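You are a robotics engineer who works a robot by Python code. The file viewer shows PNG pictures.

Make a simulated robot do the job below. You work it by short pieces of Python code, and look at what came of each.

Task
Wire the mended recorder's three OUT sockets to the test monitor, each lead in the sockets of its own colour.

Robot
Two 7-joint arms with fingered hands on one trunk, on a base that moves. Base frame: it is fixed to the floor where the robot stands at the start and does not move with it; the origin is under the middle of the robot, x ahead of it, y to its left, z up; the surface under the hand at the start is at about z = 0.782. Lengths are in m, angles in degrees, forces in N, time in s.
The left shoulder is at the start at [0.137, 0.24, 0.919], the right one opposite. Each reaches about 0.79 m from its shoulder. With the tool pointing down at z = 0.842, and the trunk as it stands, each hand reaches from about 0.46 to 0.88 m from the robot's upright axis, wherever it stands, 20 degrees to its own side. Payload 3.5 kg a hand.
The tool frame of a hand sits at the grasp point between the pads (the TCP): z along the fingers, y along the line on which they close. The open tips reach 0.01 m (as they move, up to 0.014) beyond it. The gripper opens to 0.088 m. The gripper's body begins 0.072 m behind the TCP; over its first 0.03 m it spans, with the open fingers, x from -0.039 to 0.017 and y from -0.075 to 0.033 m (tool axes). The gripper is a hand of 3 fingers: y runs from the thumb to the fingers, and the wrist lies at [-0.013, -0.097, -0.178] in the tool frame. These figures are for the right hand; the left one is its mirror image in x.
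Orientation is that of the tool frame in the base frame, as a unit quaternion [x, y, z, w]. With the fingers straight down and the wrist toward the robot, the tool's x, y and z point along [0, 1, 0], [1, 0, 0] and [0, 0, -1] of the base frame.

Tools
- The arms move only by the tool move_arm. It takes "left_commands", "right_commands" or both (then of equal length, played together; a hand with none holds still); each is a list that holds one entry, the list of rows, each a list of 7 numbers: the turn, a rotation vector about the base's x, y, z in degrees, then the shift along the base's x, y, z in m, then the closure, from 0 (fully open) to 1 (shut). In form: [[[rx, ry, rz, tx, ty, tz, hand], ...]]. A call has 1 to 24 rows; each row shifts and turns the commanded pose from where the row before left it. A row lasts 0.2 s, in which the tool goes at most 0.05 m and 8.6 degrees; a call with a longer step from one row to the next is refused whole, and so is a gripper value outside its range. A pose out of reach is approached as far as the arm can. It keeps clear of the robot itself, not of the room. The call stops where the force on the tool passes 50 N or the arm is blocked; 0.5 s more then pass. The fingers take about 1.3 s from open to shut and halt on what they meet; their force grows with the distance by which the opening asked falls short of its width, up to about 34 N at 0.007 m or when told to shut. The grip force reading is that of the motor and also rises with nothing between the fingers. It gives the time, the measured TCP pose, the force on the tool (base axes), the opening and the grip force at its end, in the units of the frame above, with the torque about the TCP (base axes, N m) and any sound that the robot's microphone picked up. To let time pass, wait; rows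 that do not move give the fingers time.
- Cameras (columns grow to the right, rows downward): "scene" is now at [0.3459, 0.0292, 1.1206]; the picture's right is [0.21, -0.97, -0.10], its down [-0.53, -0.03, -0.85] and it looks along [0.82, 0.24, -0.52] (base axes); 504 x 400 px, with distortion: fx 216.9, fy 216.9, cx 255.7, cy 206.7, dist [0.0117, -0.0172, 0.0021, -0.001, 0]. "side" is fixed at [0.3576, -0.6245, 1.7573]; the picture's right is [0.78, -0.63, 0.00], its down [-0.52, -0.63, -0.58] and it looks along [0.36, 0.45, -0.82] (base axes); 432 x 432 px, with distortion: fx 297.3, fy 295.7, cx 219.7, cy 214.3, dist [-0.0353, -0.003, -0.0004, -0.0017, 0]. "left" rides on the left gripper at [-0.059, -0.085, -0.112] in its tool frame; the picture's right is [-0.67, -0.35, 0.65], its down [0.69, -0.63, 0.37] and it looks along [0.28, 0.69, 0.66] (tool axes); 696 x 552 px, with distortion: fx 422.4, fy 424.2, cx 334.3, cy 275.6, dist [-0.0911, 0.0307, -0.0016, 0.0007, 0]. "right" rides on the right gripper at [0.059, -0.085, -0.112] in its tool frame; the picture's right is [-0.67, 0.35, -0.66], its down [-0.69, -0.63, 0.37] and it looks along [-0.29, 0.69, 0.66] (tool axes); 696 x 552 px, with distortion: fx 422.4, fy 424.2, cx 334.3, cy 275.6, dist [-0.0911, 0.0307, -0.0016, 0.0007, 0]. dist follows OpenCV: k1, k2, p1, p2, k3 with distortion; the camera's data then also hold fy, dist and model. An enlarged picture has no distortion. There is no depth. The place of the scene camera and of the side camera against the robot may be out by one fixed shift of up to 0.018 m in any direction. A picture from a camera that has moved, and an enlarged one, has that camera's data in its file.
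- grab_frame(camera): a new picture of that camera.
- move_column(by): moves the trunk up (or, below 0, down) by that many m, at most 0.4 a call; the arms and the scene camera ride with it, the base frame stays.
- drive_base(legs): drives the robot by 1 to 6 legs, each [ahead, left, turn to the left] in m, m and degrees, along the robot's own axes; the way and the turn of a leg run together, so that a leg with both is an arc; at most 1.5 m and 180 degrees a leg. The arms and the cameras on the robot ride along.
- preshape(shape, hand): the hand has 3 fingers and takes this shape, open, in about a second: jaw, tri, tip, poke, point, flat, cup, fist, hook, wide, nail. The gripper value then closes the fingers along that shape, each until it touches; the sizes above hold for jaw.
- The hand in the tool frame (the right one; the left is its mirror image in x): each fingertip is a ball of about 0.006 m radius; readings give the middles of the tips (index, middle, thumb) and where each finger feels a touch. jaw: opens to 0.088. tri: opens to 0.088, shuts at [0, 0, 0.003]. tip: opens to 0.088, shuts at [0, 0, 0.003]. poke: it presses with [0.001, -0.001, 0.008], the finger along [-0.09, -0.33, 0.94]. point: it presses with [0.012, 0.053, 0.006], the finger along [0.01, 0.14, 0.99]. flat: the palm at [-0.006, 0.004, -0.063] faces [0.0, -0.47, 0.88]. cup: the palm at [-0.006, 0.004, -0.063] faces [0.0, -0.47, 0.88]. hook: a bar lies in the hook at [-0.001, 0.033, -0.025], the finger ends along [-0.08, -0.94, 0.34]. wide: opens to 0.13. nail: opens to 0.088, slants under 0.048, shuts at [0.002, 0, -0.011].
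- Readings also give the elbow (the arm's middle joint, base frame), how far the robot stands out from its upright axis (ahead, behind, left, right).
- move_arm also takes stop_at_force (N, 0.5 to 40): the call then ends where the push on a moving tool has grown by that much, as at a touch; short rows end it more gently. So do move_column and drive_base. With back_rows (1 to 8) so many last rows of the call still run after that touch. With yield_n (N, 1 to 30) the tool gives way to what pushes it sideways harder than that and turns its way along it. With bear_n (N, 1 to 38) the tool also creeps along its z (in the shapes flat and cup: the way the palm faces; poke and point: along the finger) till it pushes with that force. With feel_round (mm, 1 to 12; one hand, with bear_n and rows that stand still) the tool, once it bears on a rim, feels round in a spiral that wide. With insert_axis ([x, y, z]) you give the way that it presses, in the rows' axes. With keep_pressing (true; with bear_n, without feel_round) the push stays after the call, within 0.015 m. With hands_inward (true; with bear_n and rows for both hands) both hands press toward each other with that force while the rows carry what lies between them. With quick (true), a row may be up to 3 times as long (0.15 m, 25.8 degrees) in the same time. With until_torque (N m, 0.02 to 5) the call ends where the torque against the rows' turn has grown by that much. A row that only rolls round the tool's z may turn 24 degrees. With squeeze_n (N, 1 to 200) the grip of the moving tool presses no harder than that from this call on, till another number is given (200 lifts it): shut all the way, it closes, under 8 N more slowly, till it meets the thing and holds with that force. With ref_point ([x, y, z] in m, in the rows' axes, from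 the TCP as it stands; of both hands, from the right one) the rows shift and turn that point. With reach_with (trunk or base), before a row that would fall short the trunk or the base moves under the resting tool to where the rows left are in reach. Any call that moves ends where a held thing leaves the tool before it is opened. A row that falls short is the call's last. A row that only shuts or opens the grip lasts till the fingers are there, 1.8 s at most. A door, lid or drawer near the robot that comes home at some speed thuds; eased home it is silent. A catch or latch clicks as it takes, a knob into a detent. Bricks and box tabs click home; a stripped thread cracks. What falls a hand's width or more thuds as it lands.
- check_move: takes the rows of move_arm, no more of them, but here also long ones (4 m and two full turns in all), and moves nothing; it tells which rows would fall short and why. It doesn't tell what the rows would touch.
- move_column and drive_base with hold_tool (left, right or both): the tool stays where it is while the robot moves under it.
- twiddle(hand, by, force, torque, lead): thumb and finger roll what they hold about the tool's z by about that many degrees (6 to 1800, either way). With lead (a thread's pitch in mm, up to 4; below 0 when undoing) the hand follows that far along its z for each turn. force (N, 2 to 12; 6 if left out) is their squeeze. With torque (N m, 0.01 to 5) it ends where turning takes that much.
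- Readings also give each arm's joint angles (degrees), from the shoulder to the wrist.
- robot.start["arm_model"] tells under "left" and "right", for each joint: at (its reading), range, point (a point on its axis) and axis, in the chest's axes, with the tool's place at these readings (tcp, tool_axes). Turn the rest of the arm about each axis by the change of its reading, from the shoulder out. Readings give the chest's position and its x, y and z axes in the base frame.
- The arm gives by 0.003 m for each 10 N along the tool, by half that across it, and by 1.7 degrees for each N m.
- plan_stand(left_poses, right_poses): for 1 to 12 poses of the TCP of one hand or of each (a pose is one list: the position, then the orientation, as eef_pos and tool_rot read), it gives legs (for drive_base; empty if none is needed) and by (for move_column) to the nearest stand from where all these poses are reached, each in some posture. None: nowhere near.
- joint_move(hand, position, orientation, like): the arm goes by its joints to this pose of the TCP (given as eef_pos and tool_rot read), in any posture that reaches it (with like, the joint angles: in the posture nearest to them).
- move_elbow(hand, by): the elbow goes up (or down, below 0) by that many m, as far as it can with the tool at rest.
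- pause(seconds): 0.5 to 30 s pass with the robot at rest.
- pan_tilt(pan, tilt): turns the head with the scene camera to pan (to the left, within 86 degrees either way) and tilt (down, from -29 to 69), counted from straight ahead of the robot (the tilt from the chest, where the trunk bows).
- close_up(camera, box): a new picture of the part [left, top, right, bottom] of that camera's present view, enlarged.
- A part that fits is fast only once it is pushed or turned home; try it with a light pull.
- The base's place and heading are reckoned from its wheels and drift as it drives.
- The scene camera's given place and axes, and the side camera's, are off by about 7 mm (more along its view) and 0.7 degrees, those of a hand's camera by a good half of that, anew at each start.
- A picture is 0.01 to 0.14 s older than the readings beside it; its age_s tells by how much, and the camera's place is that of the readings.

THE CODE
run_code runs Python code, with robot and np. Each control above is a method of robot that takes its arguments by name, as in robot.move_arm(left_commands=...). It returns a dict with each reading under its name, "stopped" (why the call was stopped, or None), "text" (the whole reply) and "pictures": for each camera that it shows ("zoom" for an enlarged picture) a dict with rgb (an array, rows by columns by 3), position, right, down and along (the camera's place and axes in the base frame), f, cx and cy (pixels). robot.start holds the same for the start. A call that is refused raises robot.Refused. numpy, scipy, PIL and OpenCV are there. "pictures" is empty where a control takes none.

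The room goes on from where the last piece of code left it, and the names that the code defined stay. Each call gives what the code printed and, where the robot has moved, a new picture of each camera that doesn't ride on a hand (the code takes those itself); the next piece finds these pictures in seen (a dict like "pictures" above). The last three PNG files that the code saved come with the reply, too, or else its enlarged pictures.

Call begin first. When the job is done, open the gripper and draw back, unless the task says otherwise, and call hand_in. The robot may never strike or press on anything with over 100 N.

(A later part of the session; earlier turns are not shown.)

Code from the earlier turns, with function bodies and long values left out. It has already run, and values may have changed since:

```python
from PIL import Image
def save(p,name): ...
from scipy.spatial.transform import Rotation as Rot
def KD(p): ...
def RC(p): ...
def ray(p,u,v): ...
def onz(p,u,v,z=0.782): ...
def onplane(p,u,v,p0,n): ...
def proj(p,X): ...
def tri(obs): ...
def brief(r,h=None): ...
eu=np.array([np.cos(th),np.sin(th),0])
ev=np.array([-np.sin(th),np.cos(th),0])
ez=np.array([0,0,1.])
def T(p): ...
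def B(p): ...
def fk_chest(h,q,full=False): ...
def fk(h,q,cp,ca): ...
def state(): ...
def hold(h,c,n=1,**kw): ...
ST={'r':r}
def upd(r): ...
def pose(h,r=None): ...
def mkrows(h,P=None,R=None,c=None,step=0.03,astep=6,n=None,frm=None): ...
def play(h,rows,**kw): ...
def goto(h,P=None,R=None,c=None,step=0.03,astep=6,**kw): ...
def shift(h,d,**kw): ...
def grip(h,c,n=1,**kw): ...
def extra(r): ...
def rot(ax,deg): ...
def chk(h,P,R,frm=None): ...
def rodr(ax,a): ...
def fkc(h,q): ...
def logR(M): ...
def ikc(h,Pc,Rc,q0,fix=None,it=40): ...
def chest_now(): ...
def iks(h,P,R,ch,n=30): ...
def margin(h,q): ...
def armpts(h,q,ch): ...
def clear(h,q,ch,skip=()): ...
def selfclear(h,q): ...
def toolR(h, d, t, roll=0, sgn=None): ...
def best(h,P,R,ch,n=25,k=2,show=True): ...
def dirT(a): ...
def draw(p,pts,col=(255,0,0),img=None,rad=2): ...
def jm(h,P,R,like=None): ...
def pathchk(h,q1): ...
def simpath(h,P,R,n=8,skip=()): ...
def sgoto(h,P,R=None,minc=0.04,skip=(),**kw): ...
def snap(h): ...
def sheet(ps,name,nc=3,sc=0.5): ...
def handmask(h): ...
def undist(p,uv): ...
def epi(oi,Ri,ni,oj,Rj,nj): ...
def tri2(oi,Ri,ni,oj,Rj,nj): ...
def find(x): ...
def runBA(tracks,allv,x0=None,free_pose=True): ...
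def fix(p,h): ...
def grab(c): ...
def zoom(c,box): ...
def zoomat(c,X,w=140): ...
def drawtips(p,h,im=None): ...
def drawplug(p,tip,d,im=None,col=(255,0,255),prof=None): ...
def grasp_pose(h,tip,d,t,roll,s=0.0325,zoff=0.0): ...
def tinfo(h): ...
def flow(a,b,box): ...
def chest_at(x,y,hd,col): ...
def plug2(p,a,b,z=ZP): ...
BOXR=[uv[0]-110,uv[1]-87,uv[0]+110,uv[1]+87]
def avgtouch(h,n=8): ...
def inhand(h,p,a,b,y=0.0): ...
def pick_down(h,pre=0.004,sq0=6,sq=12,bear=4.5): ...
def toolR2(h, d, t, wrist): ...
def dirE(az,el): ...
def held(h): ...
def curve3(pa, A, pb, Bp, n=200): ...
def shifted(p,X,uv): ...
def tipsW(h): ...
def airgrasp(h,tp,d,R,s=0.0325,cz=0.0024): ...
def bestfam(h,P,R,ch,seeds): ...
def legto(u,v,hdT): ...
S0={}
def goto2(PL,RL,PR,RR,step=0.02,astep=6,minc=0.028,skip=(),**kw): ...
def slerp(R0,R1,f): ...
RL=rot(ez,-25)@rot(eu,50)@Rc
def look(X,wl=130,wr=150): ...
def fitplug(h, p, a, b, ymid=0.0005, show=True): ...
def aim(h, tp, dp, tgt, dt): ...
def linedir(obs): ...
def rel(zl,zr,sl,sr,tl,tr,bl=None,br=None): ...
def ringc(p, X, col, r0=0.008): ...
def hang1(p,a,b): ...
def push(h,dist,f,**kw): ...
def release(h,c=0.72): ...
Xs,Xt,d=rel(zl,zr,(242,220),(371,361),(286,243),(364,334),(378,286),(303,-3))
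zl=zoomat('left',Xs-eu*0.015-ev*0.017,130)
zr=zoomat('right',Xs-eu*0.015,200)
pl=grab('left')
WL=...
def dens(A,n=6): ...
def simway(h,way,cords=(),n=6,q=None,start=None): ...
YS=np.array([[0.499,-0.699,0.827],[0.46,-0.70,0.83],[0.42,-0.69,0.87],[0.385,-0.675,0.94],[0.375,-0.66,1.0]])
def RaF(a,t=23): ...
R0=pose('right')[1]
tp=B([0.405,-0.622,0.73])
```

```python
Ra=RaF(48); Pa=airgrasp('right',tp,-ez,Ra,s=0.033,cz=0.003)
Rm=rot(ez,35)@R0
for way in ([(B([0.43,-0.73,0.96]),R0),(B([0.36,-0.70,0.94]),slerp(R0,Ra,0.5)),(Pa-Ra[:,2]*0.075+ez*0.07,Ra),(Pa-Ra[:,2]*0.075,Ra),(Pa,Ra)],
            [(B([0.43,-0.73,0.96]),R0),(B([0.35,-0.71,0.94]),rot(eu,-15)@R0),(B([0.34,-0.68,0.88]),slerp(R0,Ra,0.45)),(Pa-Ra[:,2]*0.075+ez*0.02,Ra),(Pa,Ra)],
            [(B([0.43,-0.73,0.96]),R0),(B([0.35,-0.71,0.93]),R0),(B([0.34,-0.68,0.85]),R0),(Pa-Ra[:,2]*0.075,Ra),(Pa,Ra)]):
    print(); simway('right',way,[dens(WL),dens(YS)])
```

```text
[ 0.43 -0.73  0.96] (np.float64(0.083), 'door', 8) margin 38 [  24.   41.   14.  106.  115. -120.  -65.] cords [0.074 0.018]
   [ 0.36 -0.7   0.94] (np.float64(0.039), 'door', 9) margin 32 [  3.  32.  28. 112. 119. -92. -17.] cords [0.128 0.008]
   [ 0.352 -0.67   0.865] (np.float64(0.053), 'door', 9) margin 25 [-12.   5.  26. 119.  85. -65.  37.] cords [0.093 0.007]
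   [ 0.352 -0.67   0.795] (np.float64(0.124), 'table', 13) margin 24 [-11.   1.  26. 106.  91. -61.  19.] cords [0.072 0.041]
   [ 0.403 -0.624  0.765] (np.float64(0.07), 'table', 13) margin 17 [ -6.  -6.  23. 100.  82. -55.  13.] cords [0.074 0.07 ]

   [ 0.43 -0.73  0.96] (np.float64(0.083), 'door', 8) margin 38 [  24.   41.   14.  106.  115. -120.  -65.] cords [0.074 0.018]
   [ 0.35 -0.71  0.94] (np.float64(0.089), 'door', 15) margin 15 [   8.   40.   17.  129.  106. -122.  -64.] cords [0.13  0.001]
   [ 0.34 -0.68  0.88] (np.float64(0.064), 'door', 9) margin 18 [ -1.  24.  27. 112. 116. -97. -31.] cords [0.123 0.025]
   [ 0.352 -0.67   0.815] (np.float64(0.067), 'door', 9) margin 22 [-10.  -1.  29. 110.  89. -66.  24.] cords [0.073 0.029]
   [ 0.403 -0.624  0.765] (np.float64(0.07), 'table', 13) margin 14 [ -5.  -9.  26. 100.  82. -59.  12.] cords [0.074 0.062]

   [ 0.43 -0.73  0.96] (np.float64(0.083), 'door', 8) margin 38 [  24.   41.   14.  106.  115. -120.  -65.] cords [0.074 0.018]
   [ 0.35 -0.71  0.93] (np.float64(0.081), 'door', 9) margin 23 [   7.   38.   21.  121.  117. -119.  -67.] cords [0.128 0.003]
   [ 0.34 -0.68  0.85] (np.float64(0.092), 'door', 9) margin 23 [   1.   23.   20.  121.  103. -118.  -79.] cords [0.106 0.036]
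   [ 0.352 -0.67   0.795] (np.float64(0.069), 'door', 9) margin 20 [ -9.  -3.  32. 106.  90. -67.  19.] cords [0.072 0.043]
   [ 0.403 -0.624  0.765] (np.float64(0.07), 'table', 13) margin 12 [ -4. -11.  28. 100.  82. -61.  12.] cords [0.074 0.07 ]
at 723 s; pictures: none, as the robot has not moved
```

```python
r=goto2(B([0.42,-0.59,0.96]),RL,B([0.43,-0.735,0.96]),R0,step=0.012)
r=sgoto('right',B([0.335,-0.725,0.92]),R0,step=0.015)
brief(ST['r']); save(grab('left'),'a.png'); save(zoomat('scene',B([0.4,-0.68,0.85]),170),'b.png')
```

```text
t=727.4 stopped=None base=[0.1492, -0.2226, -0.4] chest=[0.1578, -0.2249, 1.1748] travel=[-0.25, 0.204]
 left: pos=[0.5783, -0.4337, 0.9611] q=[0.706, 0.62, -0.257, 0.227] F=[-0.3, -0.8, -1.6] w=0.0 g=19.7 j=[86.0, 17.4, -81.0, 98.9, 47.7, -65.6, 142.3] elb=[0.514, -0.0116, 1.1302]
 right: pos=[0.5405, -0.5863, 0.9213] q=[-0.185, 0.915, -0.072, 0.352] F=[0.6, 0.2, -0.9] w=0.0207 g=0.0 j=[3.6, 37.9, 24.7, 120.1, 118.5, -119.5, -70.6] elb=[0.211, -0.6606, 0.9374]
at 728 s; pictures: scene, side, a.png, b.png
```

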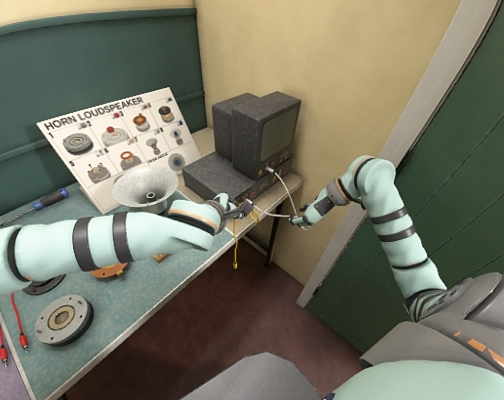

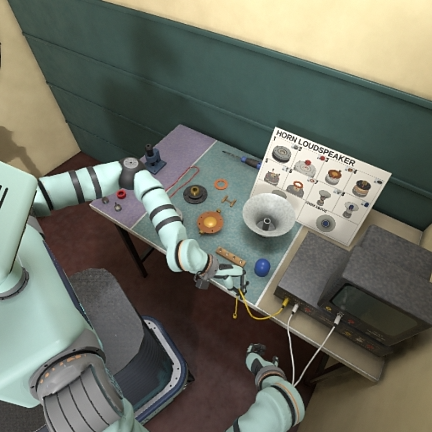

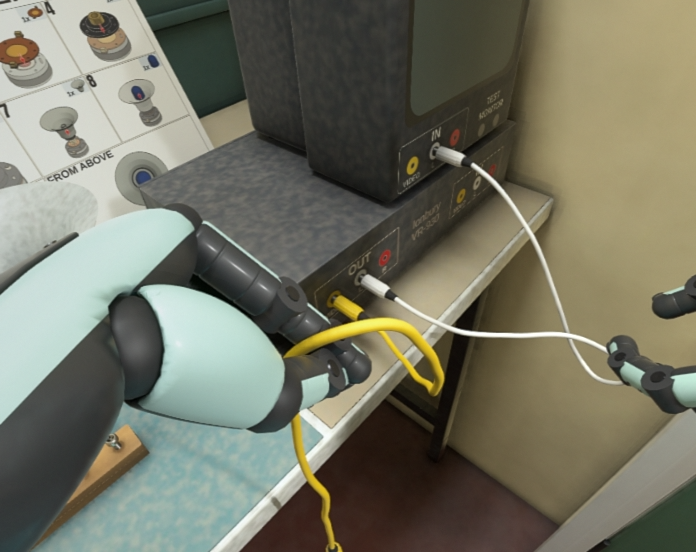

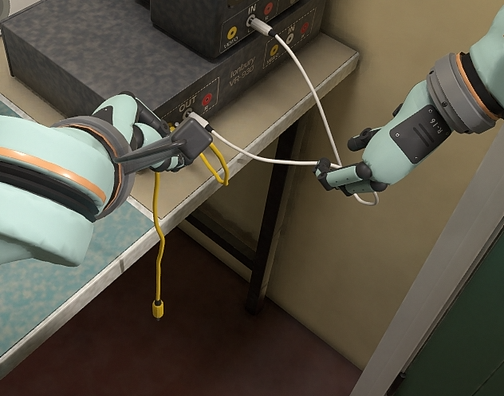

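```python
r=sgoto('right',B([0.335,-0.685,0.85]),R0,step=0.015)
r=shift('left',B([0.395,-0.635,0.992])-pose('left')[0],step=0.004,stop_at_force=2.5); print(r['stopped'],T(pose('left')[0]))
tp=B([0.41,-0.618,0.725]); Pa=airgrasp('right',tp,-ez,Ra,s=0.033,cz=0.003)
r=sgoto('right',Pa-Ra[:,2]*0.09,Ra,c=0.55,step=0.015,astep=5); brief(ST['r'])
upd(robot.pause(seconds=2))
z1=zoomat('right',tp+ez*0.026,240); save(z1,'a.png'); print(proj(z1,[tp,tp+ez*0.052]))
zl=zoomat('left',tp+ez*0.04,160); save(zl,'b.png')
save(grab('left'),'c.png')
```

```text
None [ 0.396  -0.6364  0.9897]
t=740.7 stopped=None base=[0.1492, -0.2226, -0.4] chest=[0.1574, -0.2246, 1.1753] travel=[-0.25, 0.204]
 left: pos=[0.5715, -0.485, 0.9898] q=[0.706, 0.62, -0.257, 0.227] F=[-0.4, 0.3, 0.2] w=0.0 g=19.7 j=[91.3, 9.3, -78.6, 90.8, 53.0, -67.5, 141.6] elb=[0.5092, -0.0586, 1.1484]
 right: pos=[0.5357, -0.5388, 0.793] q=[0.724, 0.414, 0.478, -0.275] F=[-0.6, -0.5, -0.2] w=0.0362 g=0.1 j=[-16.3, 12.3, 17.7, 105.4, 95.8, -47.8, 16.4] elb=[0.096, -0.5356, 0.8936]
[[424.82   345.4387]
 [286.337  175.3619]]
at 743 s; pictures: scene, side, a.png, b.png, c.png
```

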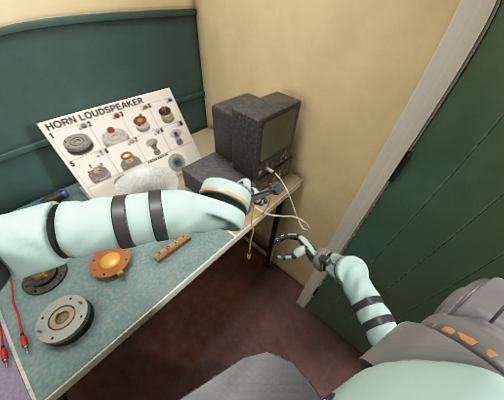

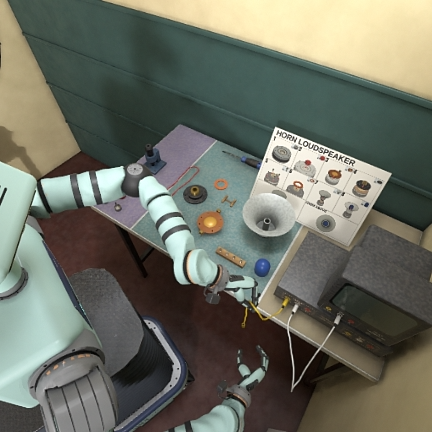

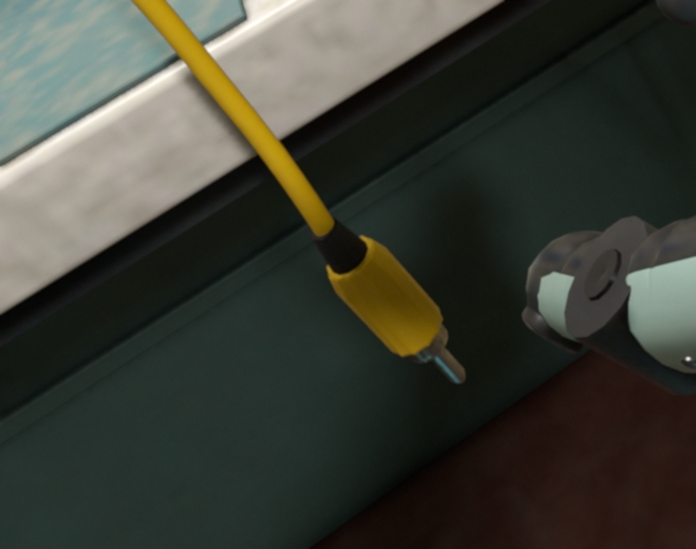

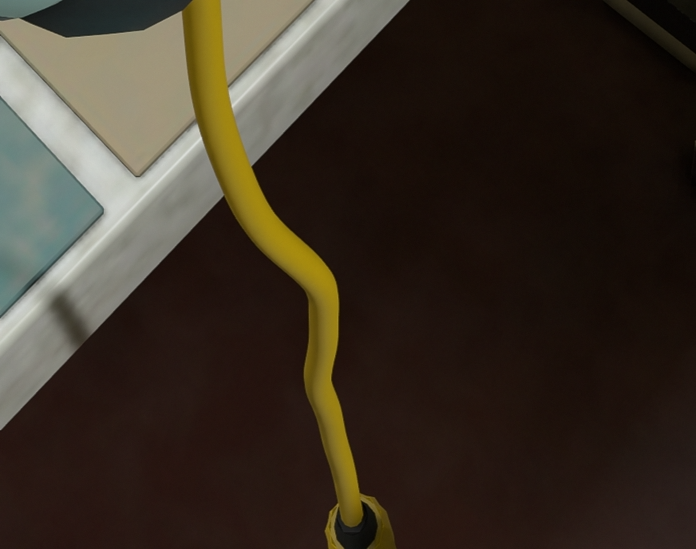

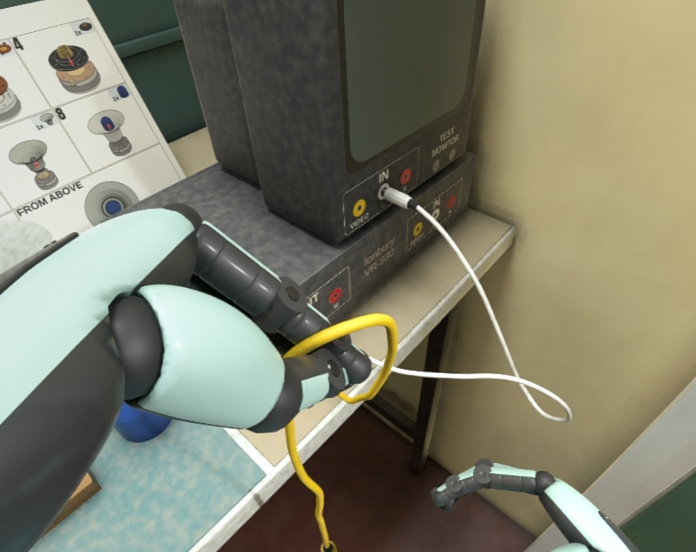

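```python
e1,er=tri([(z1,325,231),(zl,352,520)]); print(T(e1),er, T(hang1(z1,(461,380),(325,231))))
tp=e1-ez*0.052
Pa=airgrasp('right',tp,-ez,pose('right')[1],s=0.033,cz=0.003); Pb=Pa-Ra[:,2]*0.045
r=shift('right',Pb-pose('right')[0],step=0.012); upd(robot.pause(seconds=1))
z2=zoomat('right',tp+ez*0.026,220); save(z2,'a.png'); print(proj(z2,[tp,tp+ez*0.052]))
zs=zoomat('scene',tp+ez*0.026,84); Image.fromarray(drawtips(zs,'right')).save('b.png'); print(proj(zs,tipsW('right')))
zl=zoomat('left',tp+ez*0.04,130); save(zl,'c.png')
```

```text
[ 0.4111 -0.6185  0.7621] [0.0017, 0.0017] [ 0.4131 -0.6186  0.7085]
[[425.8354 372.3689]
 [276.0397 149.8811]]
[[325.7454 135.2538]
 [332.7359 147.9435]
 [331.9882 226.3491]]
at 745 s; pictures: scene, side, a.png, b.png, c.png
```

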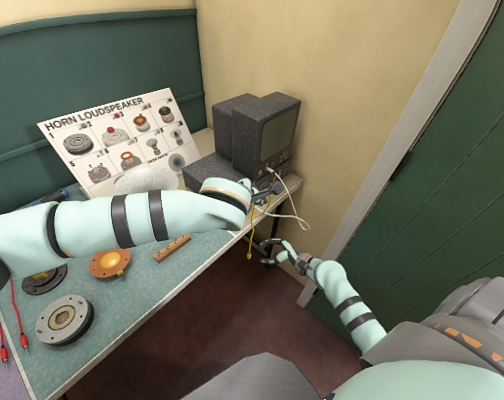

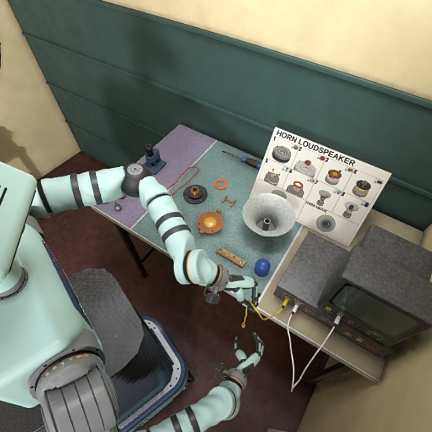

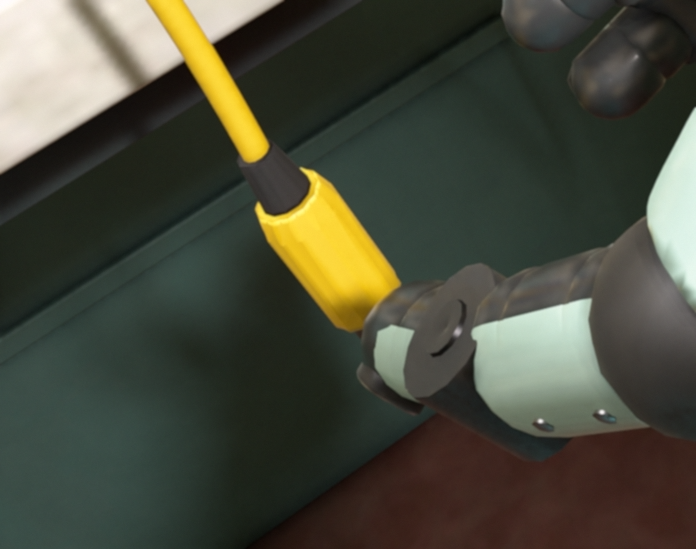

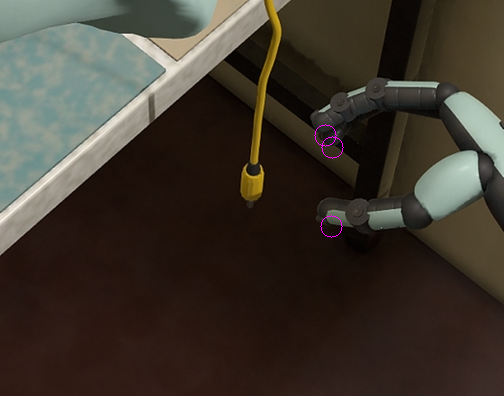

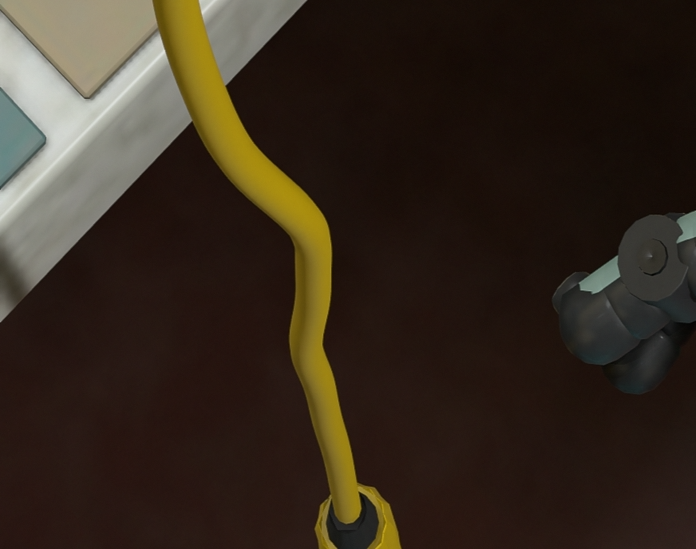

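```python
zs2=shifted(zs,tipsW('right')[[0,2]],[[322,121],[328,210]])
zl2=shifted(zl,tipsW('right')[:2],[[594,326],[636,361]])
for o in ([(z2,256,153),(zl2,347,514)],[(z2,256,153),(zs2,255,165)],[(z2,256,153),(z1,325,231)],[(z2,256,153),(zl,347,514)]):
    e,er=tri(o); print(T(e),er)
e,er=tri([(z2,256,153),(z2,256,153),(zl2,347,514),(zs2,255,165)]); print(T(e),er)
dp=linedir([(z1,(461,380),(325,231)),(zs2,(250,206),(255,165))]); dp*=-np.sign(dp[2]); print(T(dp))
tp=e+dp*0.052
Pa=airgrasp('right',tp,dp,pose('right')[1],s=0.033,cz=0.002)
r=shift('right',Pa-pose('right')[0],step=0.008); upd(robot.pause(seconds=0.5))
r=grip('right',0.72,n=2); upd(robot.pause(seconds=0.5))
z3=zoomat('right',tp+ez*0.026,200); zs=zoomat('scene',tp+ez*0.026,84); zl=zoomat('left',tp+ez*0.03,120)
sheet([drawplug(z3,tp,dp),zs,drawtips(zl,'right')],'a.png',2,1.0); print(T(pose('right')[0]-Pa))
```

```text
shift [ -3.8668 -15.3015]
shift [  3.2339 -13.577 ]
[ 0.4103 -0.6173  0.7642] [0.0012, 0.0012]
[ 0.4062 -0.6166  0.7667] [0.0002, 0.0002]
[ 0.4141 -0.616   0.7604] [0.0009, 0.0009]
[ 0.411 -0.618  0.764] [0.002, 0.002]
[ 0.4084 -0.6171  0.7653] [0.0009, 0.0009, 0.0022, 0.0016]
[ 0.0539 -0.0291 -0.9981]
[ 0.0011 -0.0008  0.0011]
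at 749 s; pictures: scene, side, a.png
```

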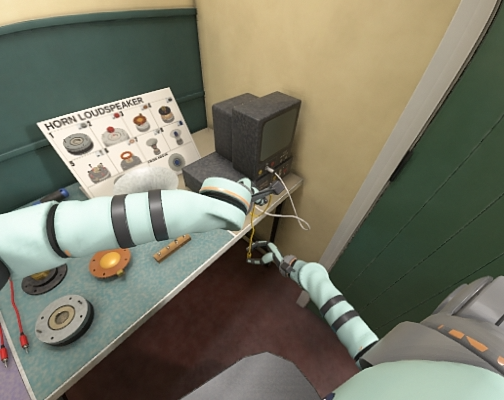

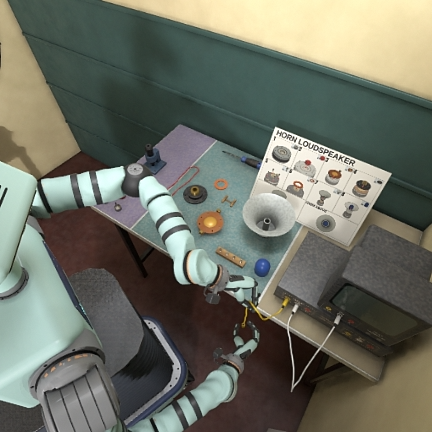

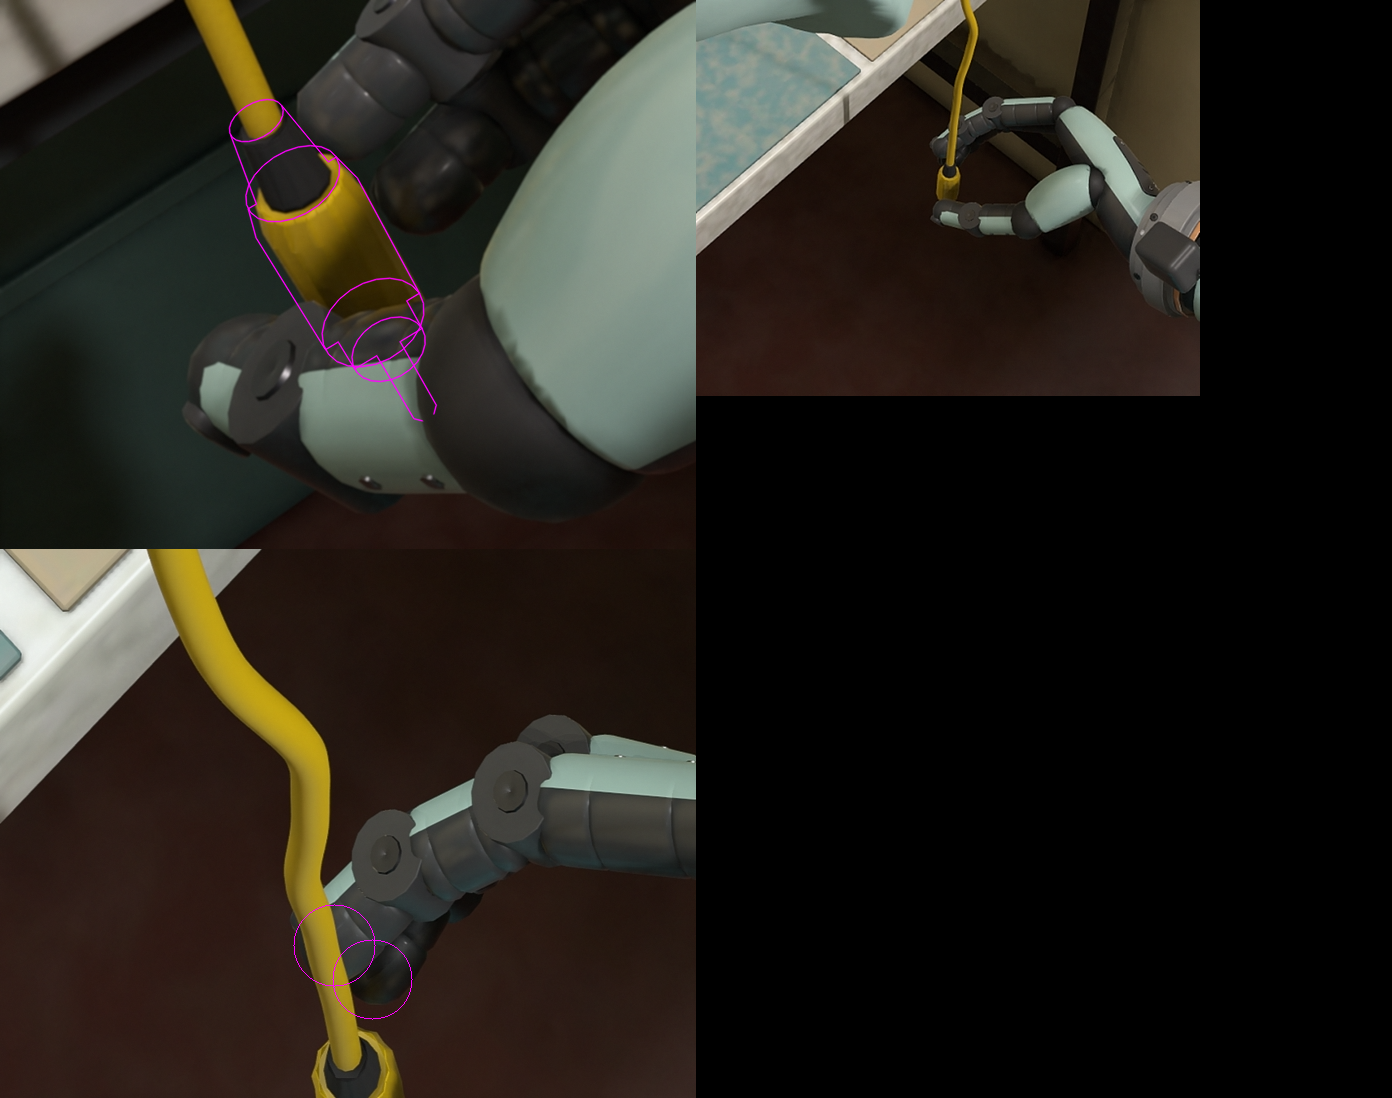

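```python
zl2=shifted(zl,tipsW('right')[:2],[[337,392],[376,417]])
zs2=shifted(zs,tipsW('right')[[0,2]],[[244,145],[246,212]])
P,R=pose('right')
for o in ([(z3,260,128),(zl2,347,512)],[(z3,260,128),(zs2,254,166)]):
    e,er=tri(o); print(T(e),er,'grip pt in tool',R.T@(e+dp*0.019-P))
e,er=tri([(z3,260,128),(z3,260,128),(zl2,347,512),(zs2,254,166)]); g=R.T@(e+dp*0.019-P); print(g)
dl=g-np.array([-0.0012,0,0.0028]); print('shift',dl)
r=shift('right',R@dl,step=0.002)
z3=zoomat('right',tp+ez*0.026,200)
r=grip('right',0.78,n=2); r=grip('right',1.0,n=4,squeeze_n=5); tinfo('right')
r=grip('right',1.0,n=4,squeeze_n=10); tinfo('right'); avgtouch('right',4)
z4=zoomat('right',tp+ez*0.026,200); zs=zoomat('scene',tp+ez*0.026,84); zl=zoomat('left',tp+ez*0.03,120)
sheet([z3,z4,zs,drawtips(zl,'right')],'a.png',2,1.0)
```

```text
shift [ 3.0653 -9.4359]
shift [ -5.4134 -12.7992]
[ 0.4112 -0.6182  0.7629] [0.0008, 0.0008] grip pt in tool [-0.004   0.0014  0.0043]
[ 0.4075 -0.6178  0.7659] [0.001, 0.001] grip pt in tool [-0.0022 -0.0015  0.0009]
[-0.0033  0.0002  0.0027]
shift [-0.0021  0.0002 -0.0001]
  w 0.005 g 4.9 tips [[0.0049, 0.0087, 0.0031], [-0.009, 0.0077, 0.0044], [0.0001, -0.0109, 0.0033]] touch [[0.0048, 0.0053, 0.0021], [-0.0075, 0.0035, 0.006], [0.0014, -0.0074, 0.0042]] F [0.19, -0.26, 0.26] | right joints allow a turn about the tool's z of: [0.0, 0.0]
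  w 0.0048 g 10.3 tips [[0.0049, 0.0087, 0.0031], [-0.009, 0.0077, 0.0044], [0.0015, -0.0103, 0.0032]] touch [[0.005, 0.0047, 0.0025], [-0.008, 0.0028, 0.0058], [0.0005, -0.006, 0.0041]] F [-0.01, -0.06, -0.28] | right joints allow a turn about the tool's z of: [0.0, 0.0]
  touch [[0.0052, 0.0048, 0.0026], [-0.0078, 0.003, 0.006], [0.001, -0.0063, 0.0042]] tips [[0.0049, 0.0087, 0.0031], [-0.009, 0.0077, 0.0044], [0.0015, -0.0103, 0.0032]] F [-0.3  -0.03  0.07] g 9.6
at 755 s; pictures: scene, side, a.png
```

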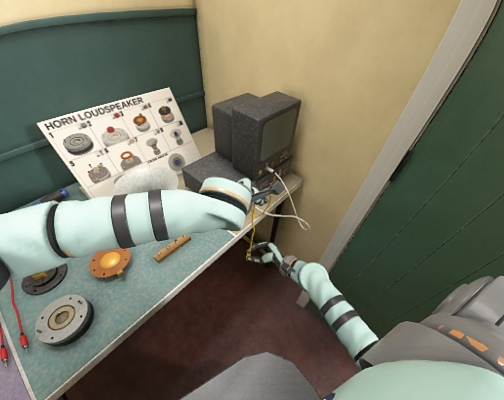

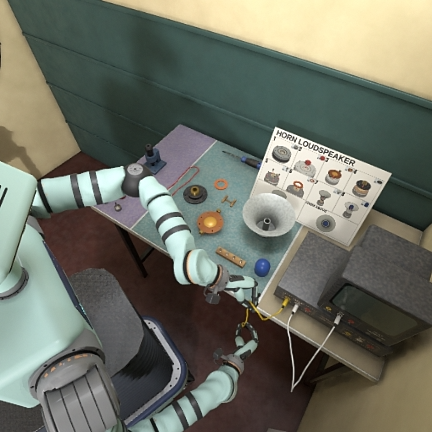

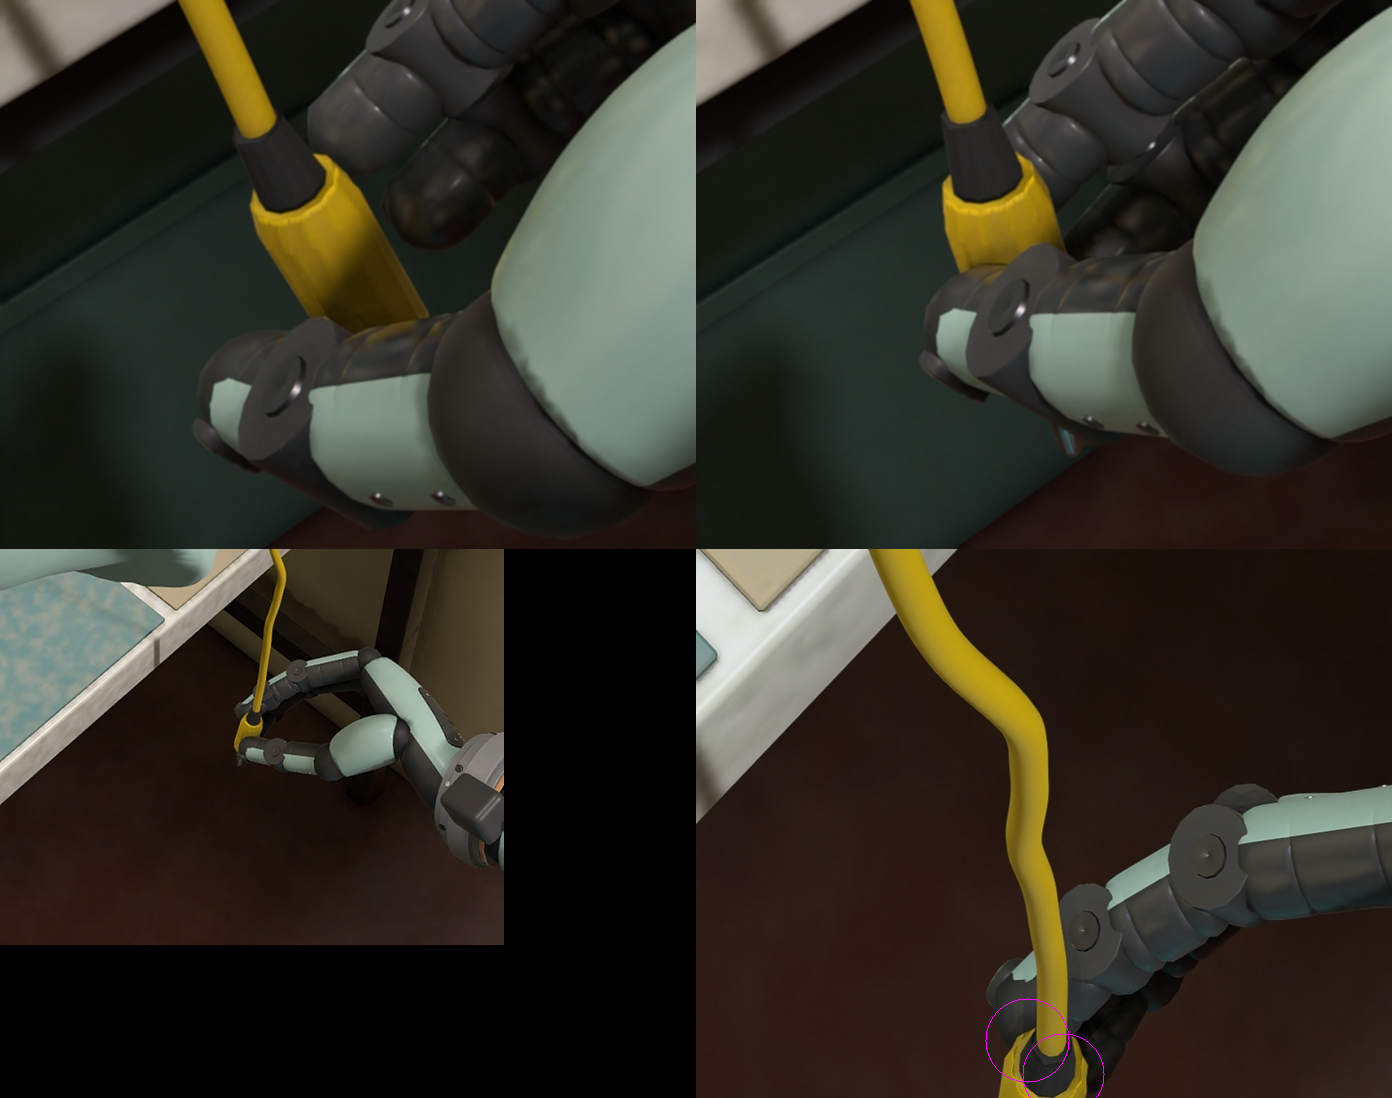

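```python
R0=pose('right')[1]; RM=toolR('right',eu,36,-18)
way=[(B([0.365,-0.665,0.80]),slerp(R0,RM,0.5)),(B([0.375,-0.735,0.885]),slerp(R0,RM,0.9)),(B([0.43,-0.80,0.915]),RM),(B([0.48,-0.809,0.905]),RM),(B([0.525,-0.809,0.903]),RM)]
simway('right',way,[dens(WL),dens(YS)])
print(T(pose('right')[0]))
```

```text
[ 0.365 -0.665  0.8  ] (np.float64(0.066), 'table', 13) margin 39 [ -4.  34.   7.  99. 114. -69. -46.] cords [0.072 0.034]
   [ 0.375 -0.735  0.885] (np.float64(0.052), 'door', 9) margin 38 [  7.  52.   7. 106. 114. -92. -71.] cords [0.071 0.016]
   [ 0.43  -0.8    0.915] (np.float64(0.029), 'door', 8) margin 40 [  23.   55.    3.   91.  114. -101.  -86.] cords [0.054 0.024]
   [ 0.48  -0.809  0.905] (np.float64(0.032), 'door', 8) margin 50 [  33.   50.   -2.   78.  110. -101.  -90.] cords [0.022 0.071]
   [ 0.525 -0.809  0.903] (np.float64(0.027), 'mon', 11) margin 55 [  43.   46.   -5.   66.  106. -101.  -93.] cords [0.012 0.09 ]
[ 0.4087 -0.6185  0.7461]
at 755 s; pictures: none, as the robot has not moved
```

```python
RM=toolR('right',eu,36,-23)
r=goto2(B([0.405,-0.63,0.975]),RL,B([0.365,-0.665,0.80]),slerp(R0,RM,0.5),step=0.01,astep=4); tinfo('right')
if r is not None and held('right'):
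    r=goto2(B([0.415,-0.615,0.95]),RL,B([0.378,-0.735,0.885]),slerp(R0,RM,0.9),step=0.01,astep=4); tinfo('right')
brief(ST['r']); save(grab('left'),'a.png')
```

```text
w 0.0051 g 10.1 tips [[0.0049, 0.0087, 0.0031], [-0.0092, 0.0058, 0.0038], [0.0012, -0.0097, 0.002]] touch [[0.0049, 0.0047, 0.0027], [-0.0078, 0.0032, 0.0051], [0.0006, -0.0057, 0.003]] F [0.3, -0.3, -0.2] | left joints allow a turn about the tool's z of: [140.0, -50.0] | right joints allow a turn about the tool's z of: [110.0, -170.0]
  w 0.0051 g 9.8 tips [[0.0049, 0.0087, 0.0031], [-0.0092, 0.0058, 0.0038], [0.0012, -0.0097, 0.002]] touch [[0.0043, 0.0051, 0.0019], [-0.0076, 0.0029, 0.0057], [0.0007, -0.0052, 0.0028]] F [-0.3, -0.4, -0.8] | left joints allow a turn about the tool's z of: [140.0, -50.0] | right joints allow a turn about the tool's z of: [110.0, -230.0]
t=764.8 stopped=None base=[0.1492, -0.2226, -0.4] chest=[0.1577, -0.2255, 1.1738] travel=[-0.25, 0.204]
 left: pos=[0.5832, -0.4592, 0.9504] q=[0.705, 0.623, -0.254, 0.224] F=[0.3, 0.0, 0.2] w=0.0 g=19.7 j=[86.8, 12.4, -81.7, 92.3, 47.5, -64.1, 141.3] elb=[0.514, -0.0391, 1.1246]
 right: pos=[0.5837, -0.5841, 0.8834] q=[-0.096, 0.953, -0.064, 0.279] F=[-0.3, -0.4, -0.8] w=0.0051 g=9.8 j=[7.0, 54.6, 5.3, 109.3, 109.8, -90.2, -70.4] elb=[0.2301, -0.7107, 0.9977]
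at 765 s; pictures: scene, side, a.png
```

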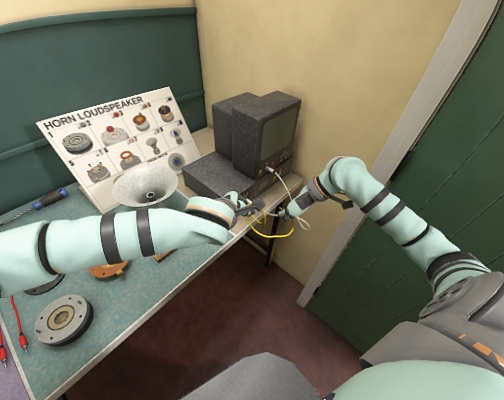

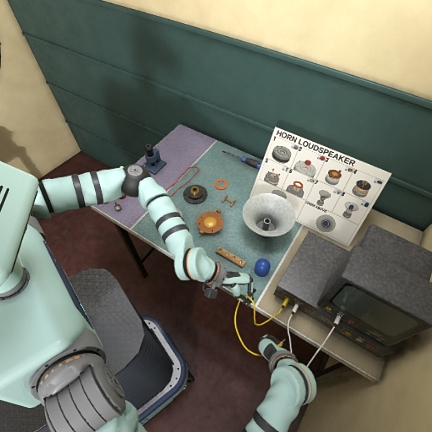

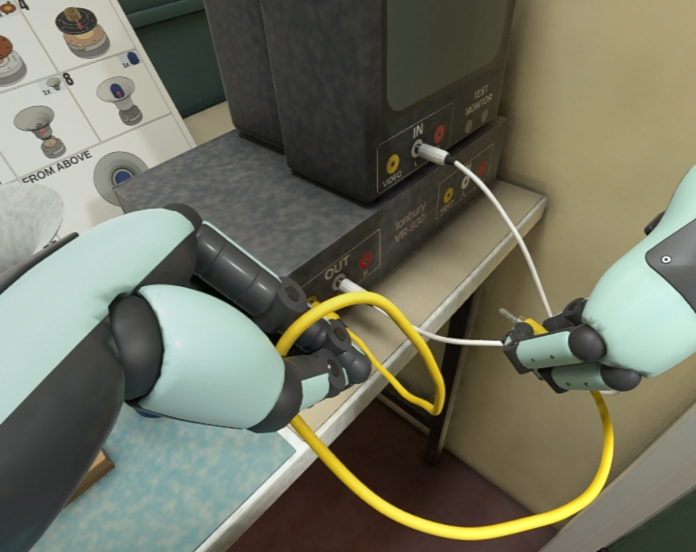

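```python
r=goto2(B([0.42,-0.665,0.92]),RL,B([0.43,-0.795,0.915]),RM,step=0.01,astep=4,minc=0.025); tinfo('right')
r=goto2(B([0.422,-0.685,0.90]),RL,B([0.478,-0.808,0.906]),RM,step=0.008,astep=4,minc=0.025); tinfo('right')
upd(robot.pause(seconds=0.5)); brief(ST['r'])
zl,zr=look(B([0.505,-0.81,0.903]),130,200); save(grab('left'),'c.png')
```

```text
w 0.0051 g 9.7 tips [[0.0049, 0.0087, 0.0031], [-0.0092, 0.0058, 0.0038], [0.0012, -0.0097, 0.002]] touch [[0.0051, 0.0049, 0.002], [-0.0082, 0.0026, 0.0055], [0.0009, -0.0055, 0.0031]] F [0.3, -0.1, 0.3] | left joints allow a turn about the tool's z of: [100.0, -50.0] | right joints allow a turn about the tool's z of: [130.0, -130.0]
  w 0.0052 g 10.0 tips [[0.0049, 0.0087, 0.0031], [-0.0092, 0.0058, 0.0038], [-0.0008, -0.0104, 0.0021]] touch [[0.0038, 0.0044, 0.002], [-0.0084, 0.0032, 0.005], [0.001, -0.0061, 0.003]] F [0.3, -0.6, 0.2] | left joints allow a turn about the tool's z of: [80.0, -40.0] | right joints allow a turn about the tool's z of: [140.0, -220.0]
t=769.7 stopped=None base=[0.1492, -0.2226, -0.4] chest=[0.1586, -0.2252, 1.1742] travel=[-0.25, 0.204]
 left: pos=[0.611, -0.5247, 0.9015] q=[0.705, 0.62, -0.258, 0.227] F=[0.4, 0.5, 0.9] w=0.0 g=20.5 j=[88.5, -2.8, -87.7, 64.9, 44.7, -47.4, 135.3] elb=[0.4847, -0.1164, 1.1122]
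 right: pos=[0.7016, -0.6232, 0.9062] q=[-0.205, 0.911, -0.14, 0.329] F=[1.3, -0.5, -0.3] w=0.0052 g=10.2 j=[31.3, 52.3, -3.6, 83.8, 106.2, -98.2, -88.5] elb=[0.3395, -0.6838, 1.0177]
at 771 s; pictures: scene, side, a.png, b.png, c.png
```

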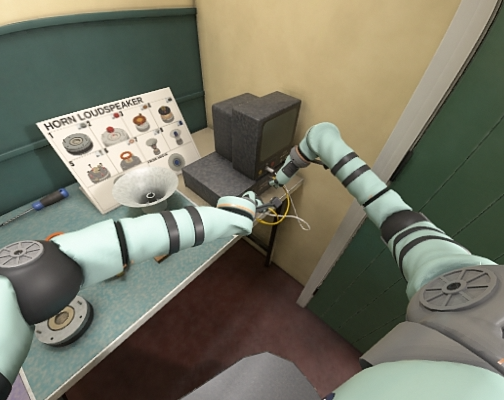

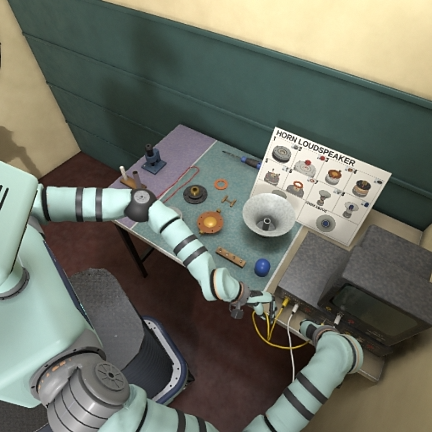

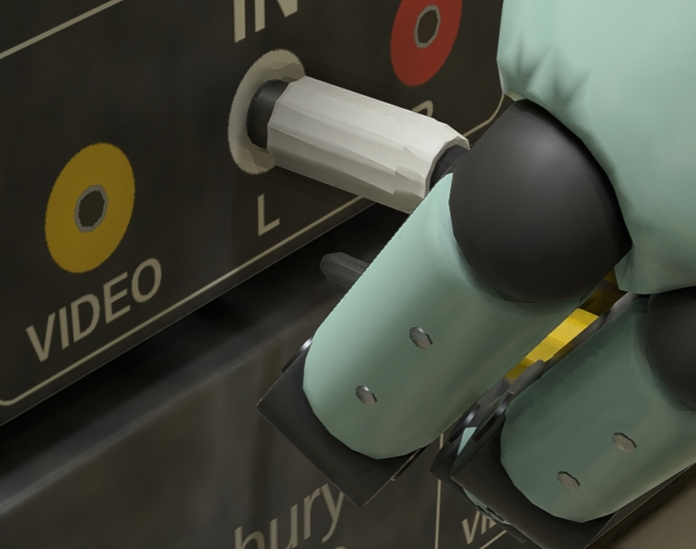

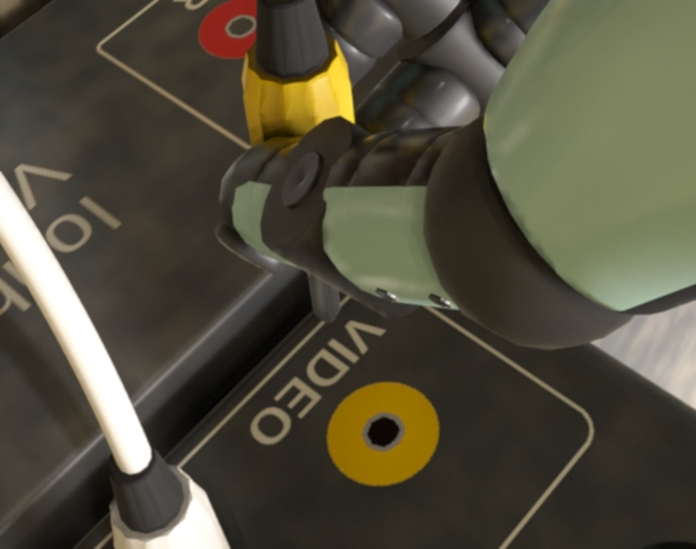

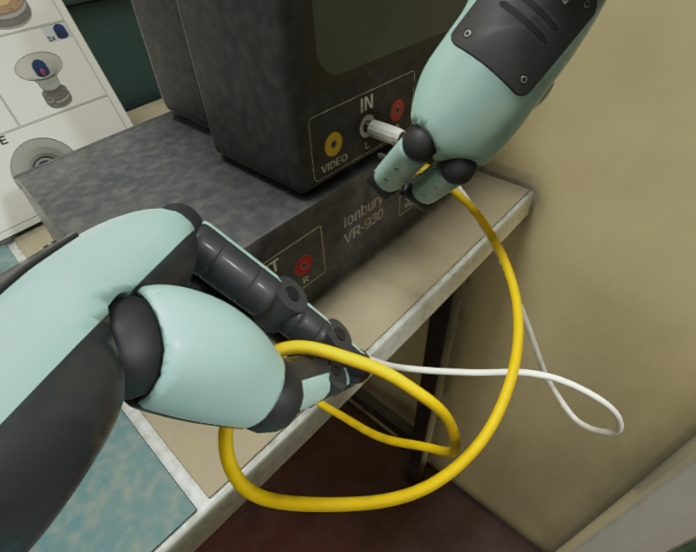

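```python
Xs,Xt,_=rel(zl,zr,(90,208),(383,431),(323,263),(328,317))
zr2=zoom('right',BOXR); save(zr2,'a.png')
P,R=pose('right'); print('tip in tool',R.T@(Xt-P)); print(proj(zr2,Xt))
```

```text
socket [ 0.5458 -0.809   0.9001] [0.0003, 0.0003] tip [ 0.5119 -0.8137  0.9014] [0.0002, 0.0002] tip->socket mm [33.85  4.68 -1.38]
tip in tool [-0.0239 -0.0035  0.0256]
[353.0784 440.5973]
at 773 s; pictures: a.png
```

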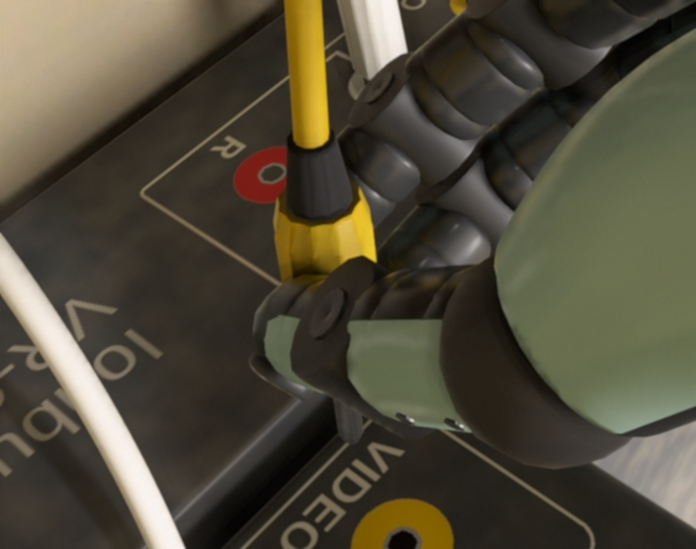

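```python
def endfit(p,Xt,b,dguess,L=0.0515):
    o,r=ray(p,*b); k=(Xt-o)@r; h2=L**2-np.linalg.norm(Xt-o-k*r)**2
    c=[(Xt-(o+(k+s*np.sqrt(max(h2,0)))*r)) for s in (1,-1)]; c=[x/np.linalg.norm(x) for x in c]
    return max(c,key=lambda x:x@dguess)
tp,dp=fitplug('right',zr2,(353,440),(311,141),ymid=-0.001)
d=endfit(zr2,Xt,(311,141),eu); print(T(d),R.T@d, R.T@(Xt-d*0.032-P))
S0['my']=Xs.copy()
dm=(d+dp)/np.linalg.norm(d+dp)
Pn,Rn=aim('right',Xt,dm,Xs-eu*0.016,eu)
r=goto('right',Pn,Rn,step=0.004,astep=2); tinfo('right')
r=shift('right',eu*0.009,step=0.002)
upd(robot.pause(seconds=0.5))
zl,zr=look(Xs-eu*0.02,110,190)
```

```text
tool: tip [-0.0236 -0.0037  0.0253] grip pt [ 0.002  -0.001   0.0046] t 38.9 yaw -4.7 | table: tip [ 0.5115 -0.8138  0.9017] dir [ 0.9954 -0.095  -0.0126]
[ 0.9943 -0.1068  0.0019] [-0.7802 -0.0991  0.6176] [ 0.0011 -0.0003  0.0059]
  w 0.0053 g 10.0 tips [[0.0049, 0.0087, 0.0031], [-0.0092, 0.0058, 0.0038], [-0.0008, -0.0104, 0.0021]] touch [[0.0044, 0.0046, 0.0026], [-0.0076, 0.0032, 0.0058], [0.0009, -0.0057, 0.0031]] F [-0.1, 0.4, 0.2] | right joints allow a turn about the tool's z of: [150.0, -220.0]
at 779 s; pictures: scene, side, a.png, b.png
```

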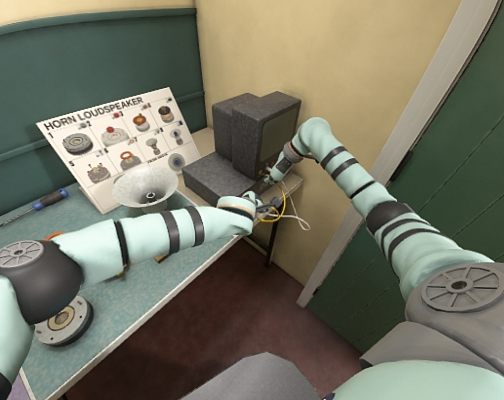

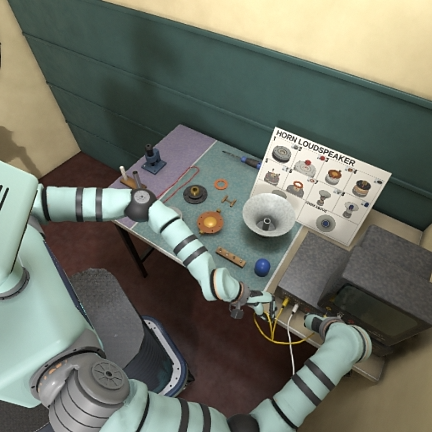

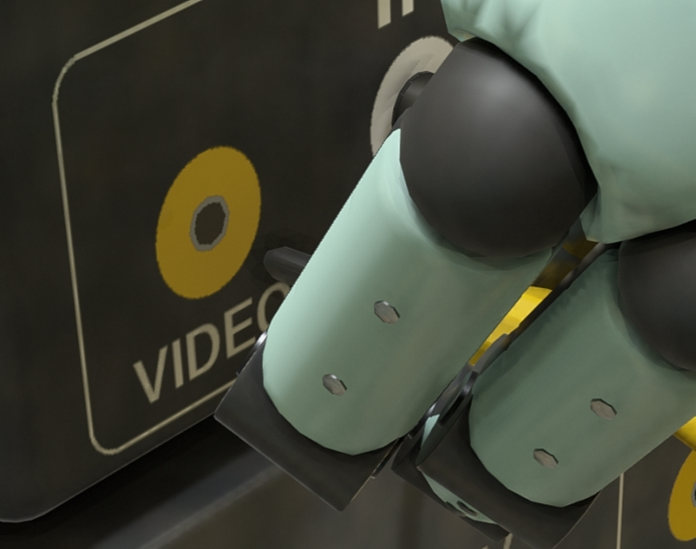

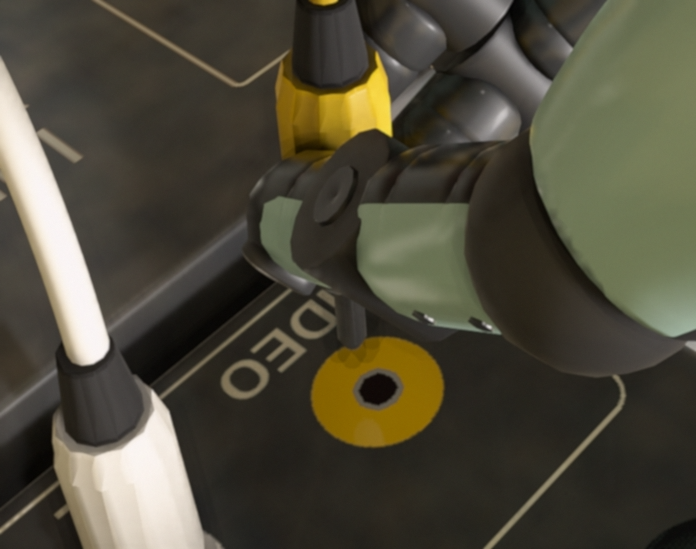

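```python
Xs,Xt,_=rel(zl,zr,(209,223),(378,389),(266,258),(353,343))
dl=Xs-Xt; dl=dl-eu*(dl@eu)+eu*(dl@eu-0.003)
r=shift('right',dl,step=0.002); upd(robot.pause(seconds=0.5))
zl,zr=look(Xs-eu*0.012,92,150)
```

```text
socket [ 0.5456 -0.8086  0.901 ] [0.0004, 0.0004] tip [ 0.5382 -0.8095  0.8988] [0.0003, 0.0003] tip->socket mm [7.39 0.9  2.21]
at 783 s; pictures: scene, side, a.png, b.png
```

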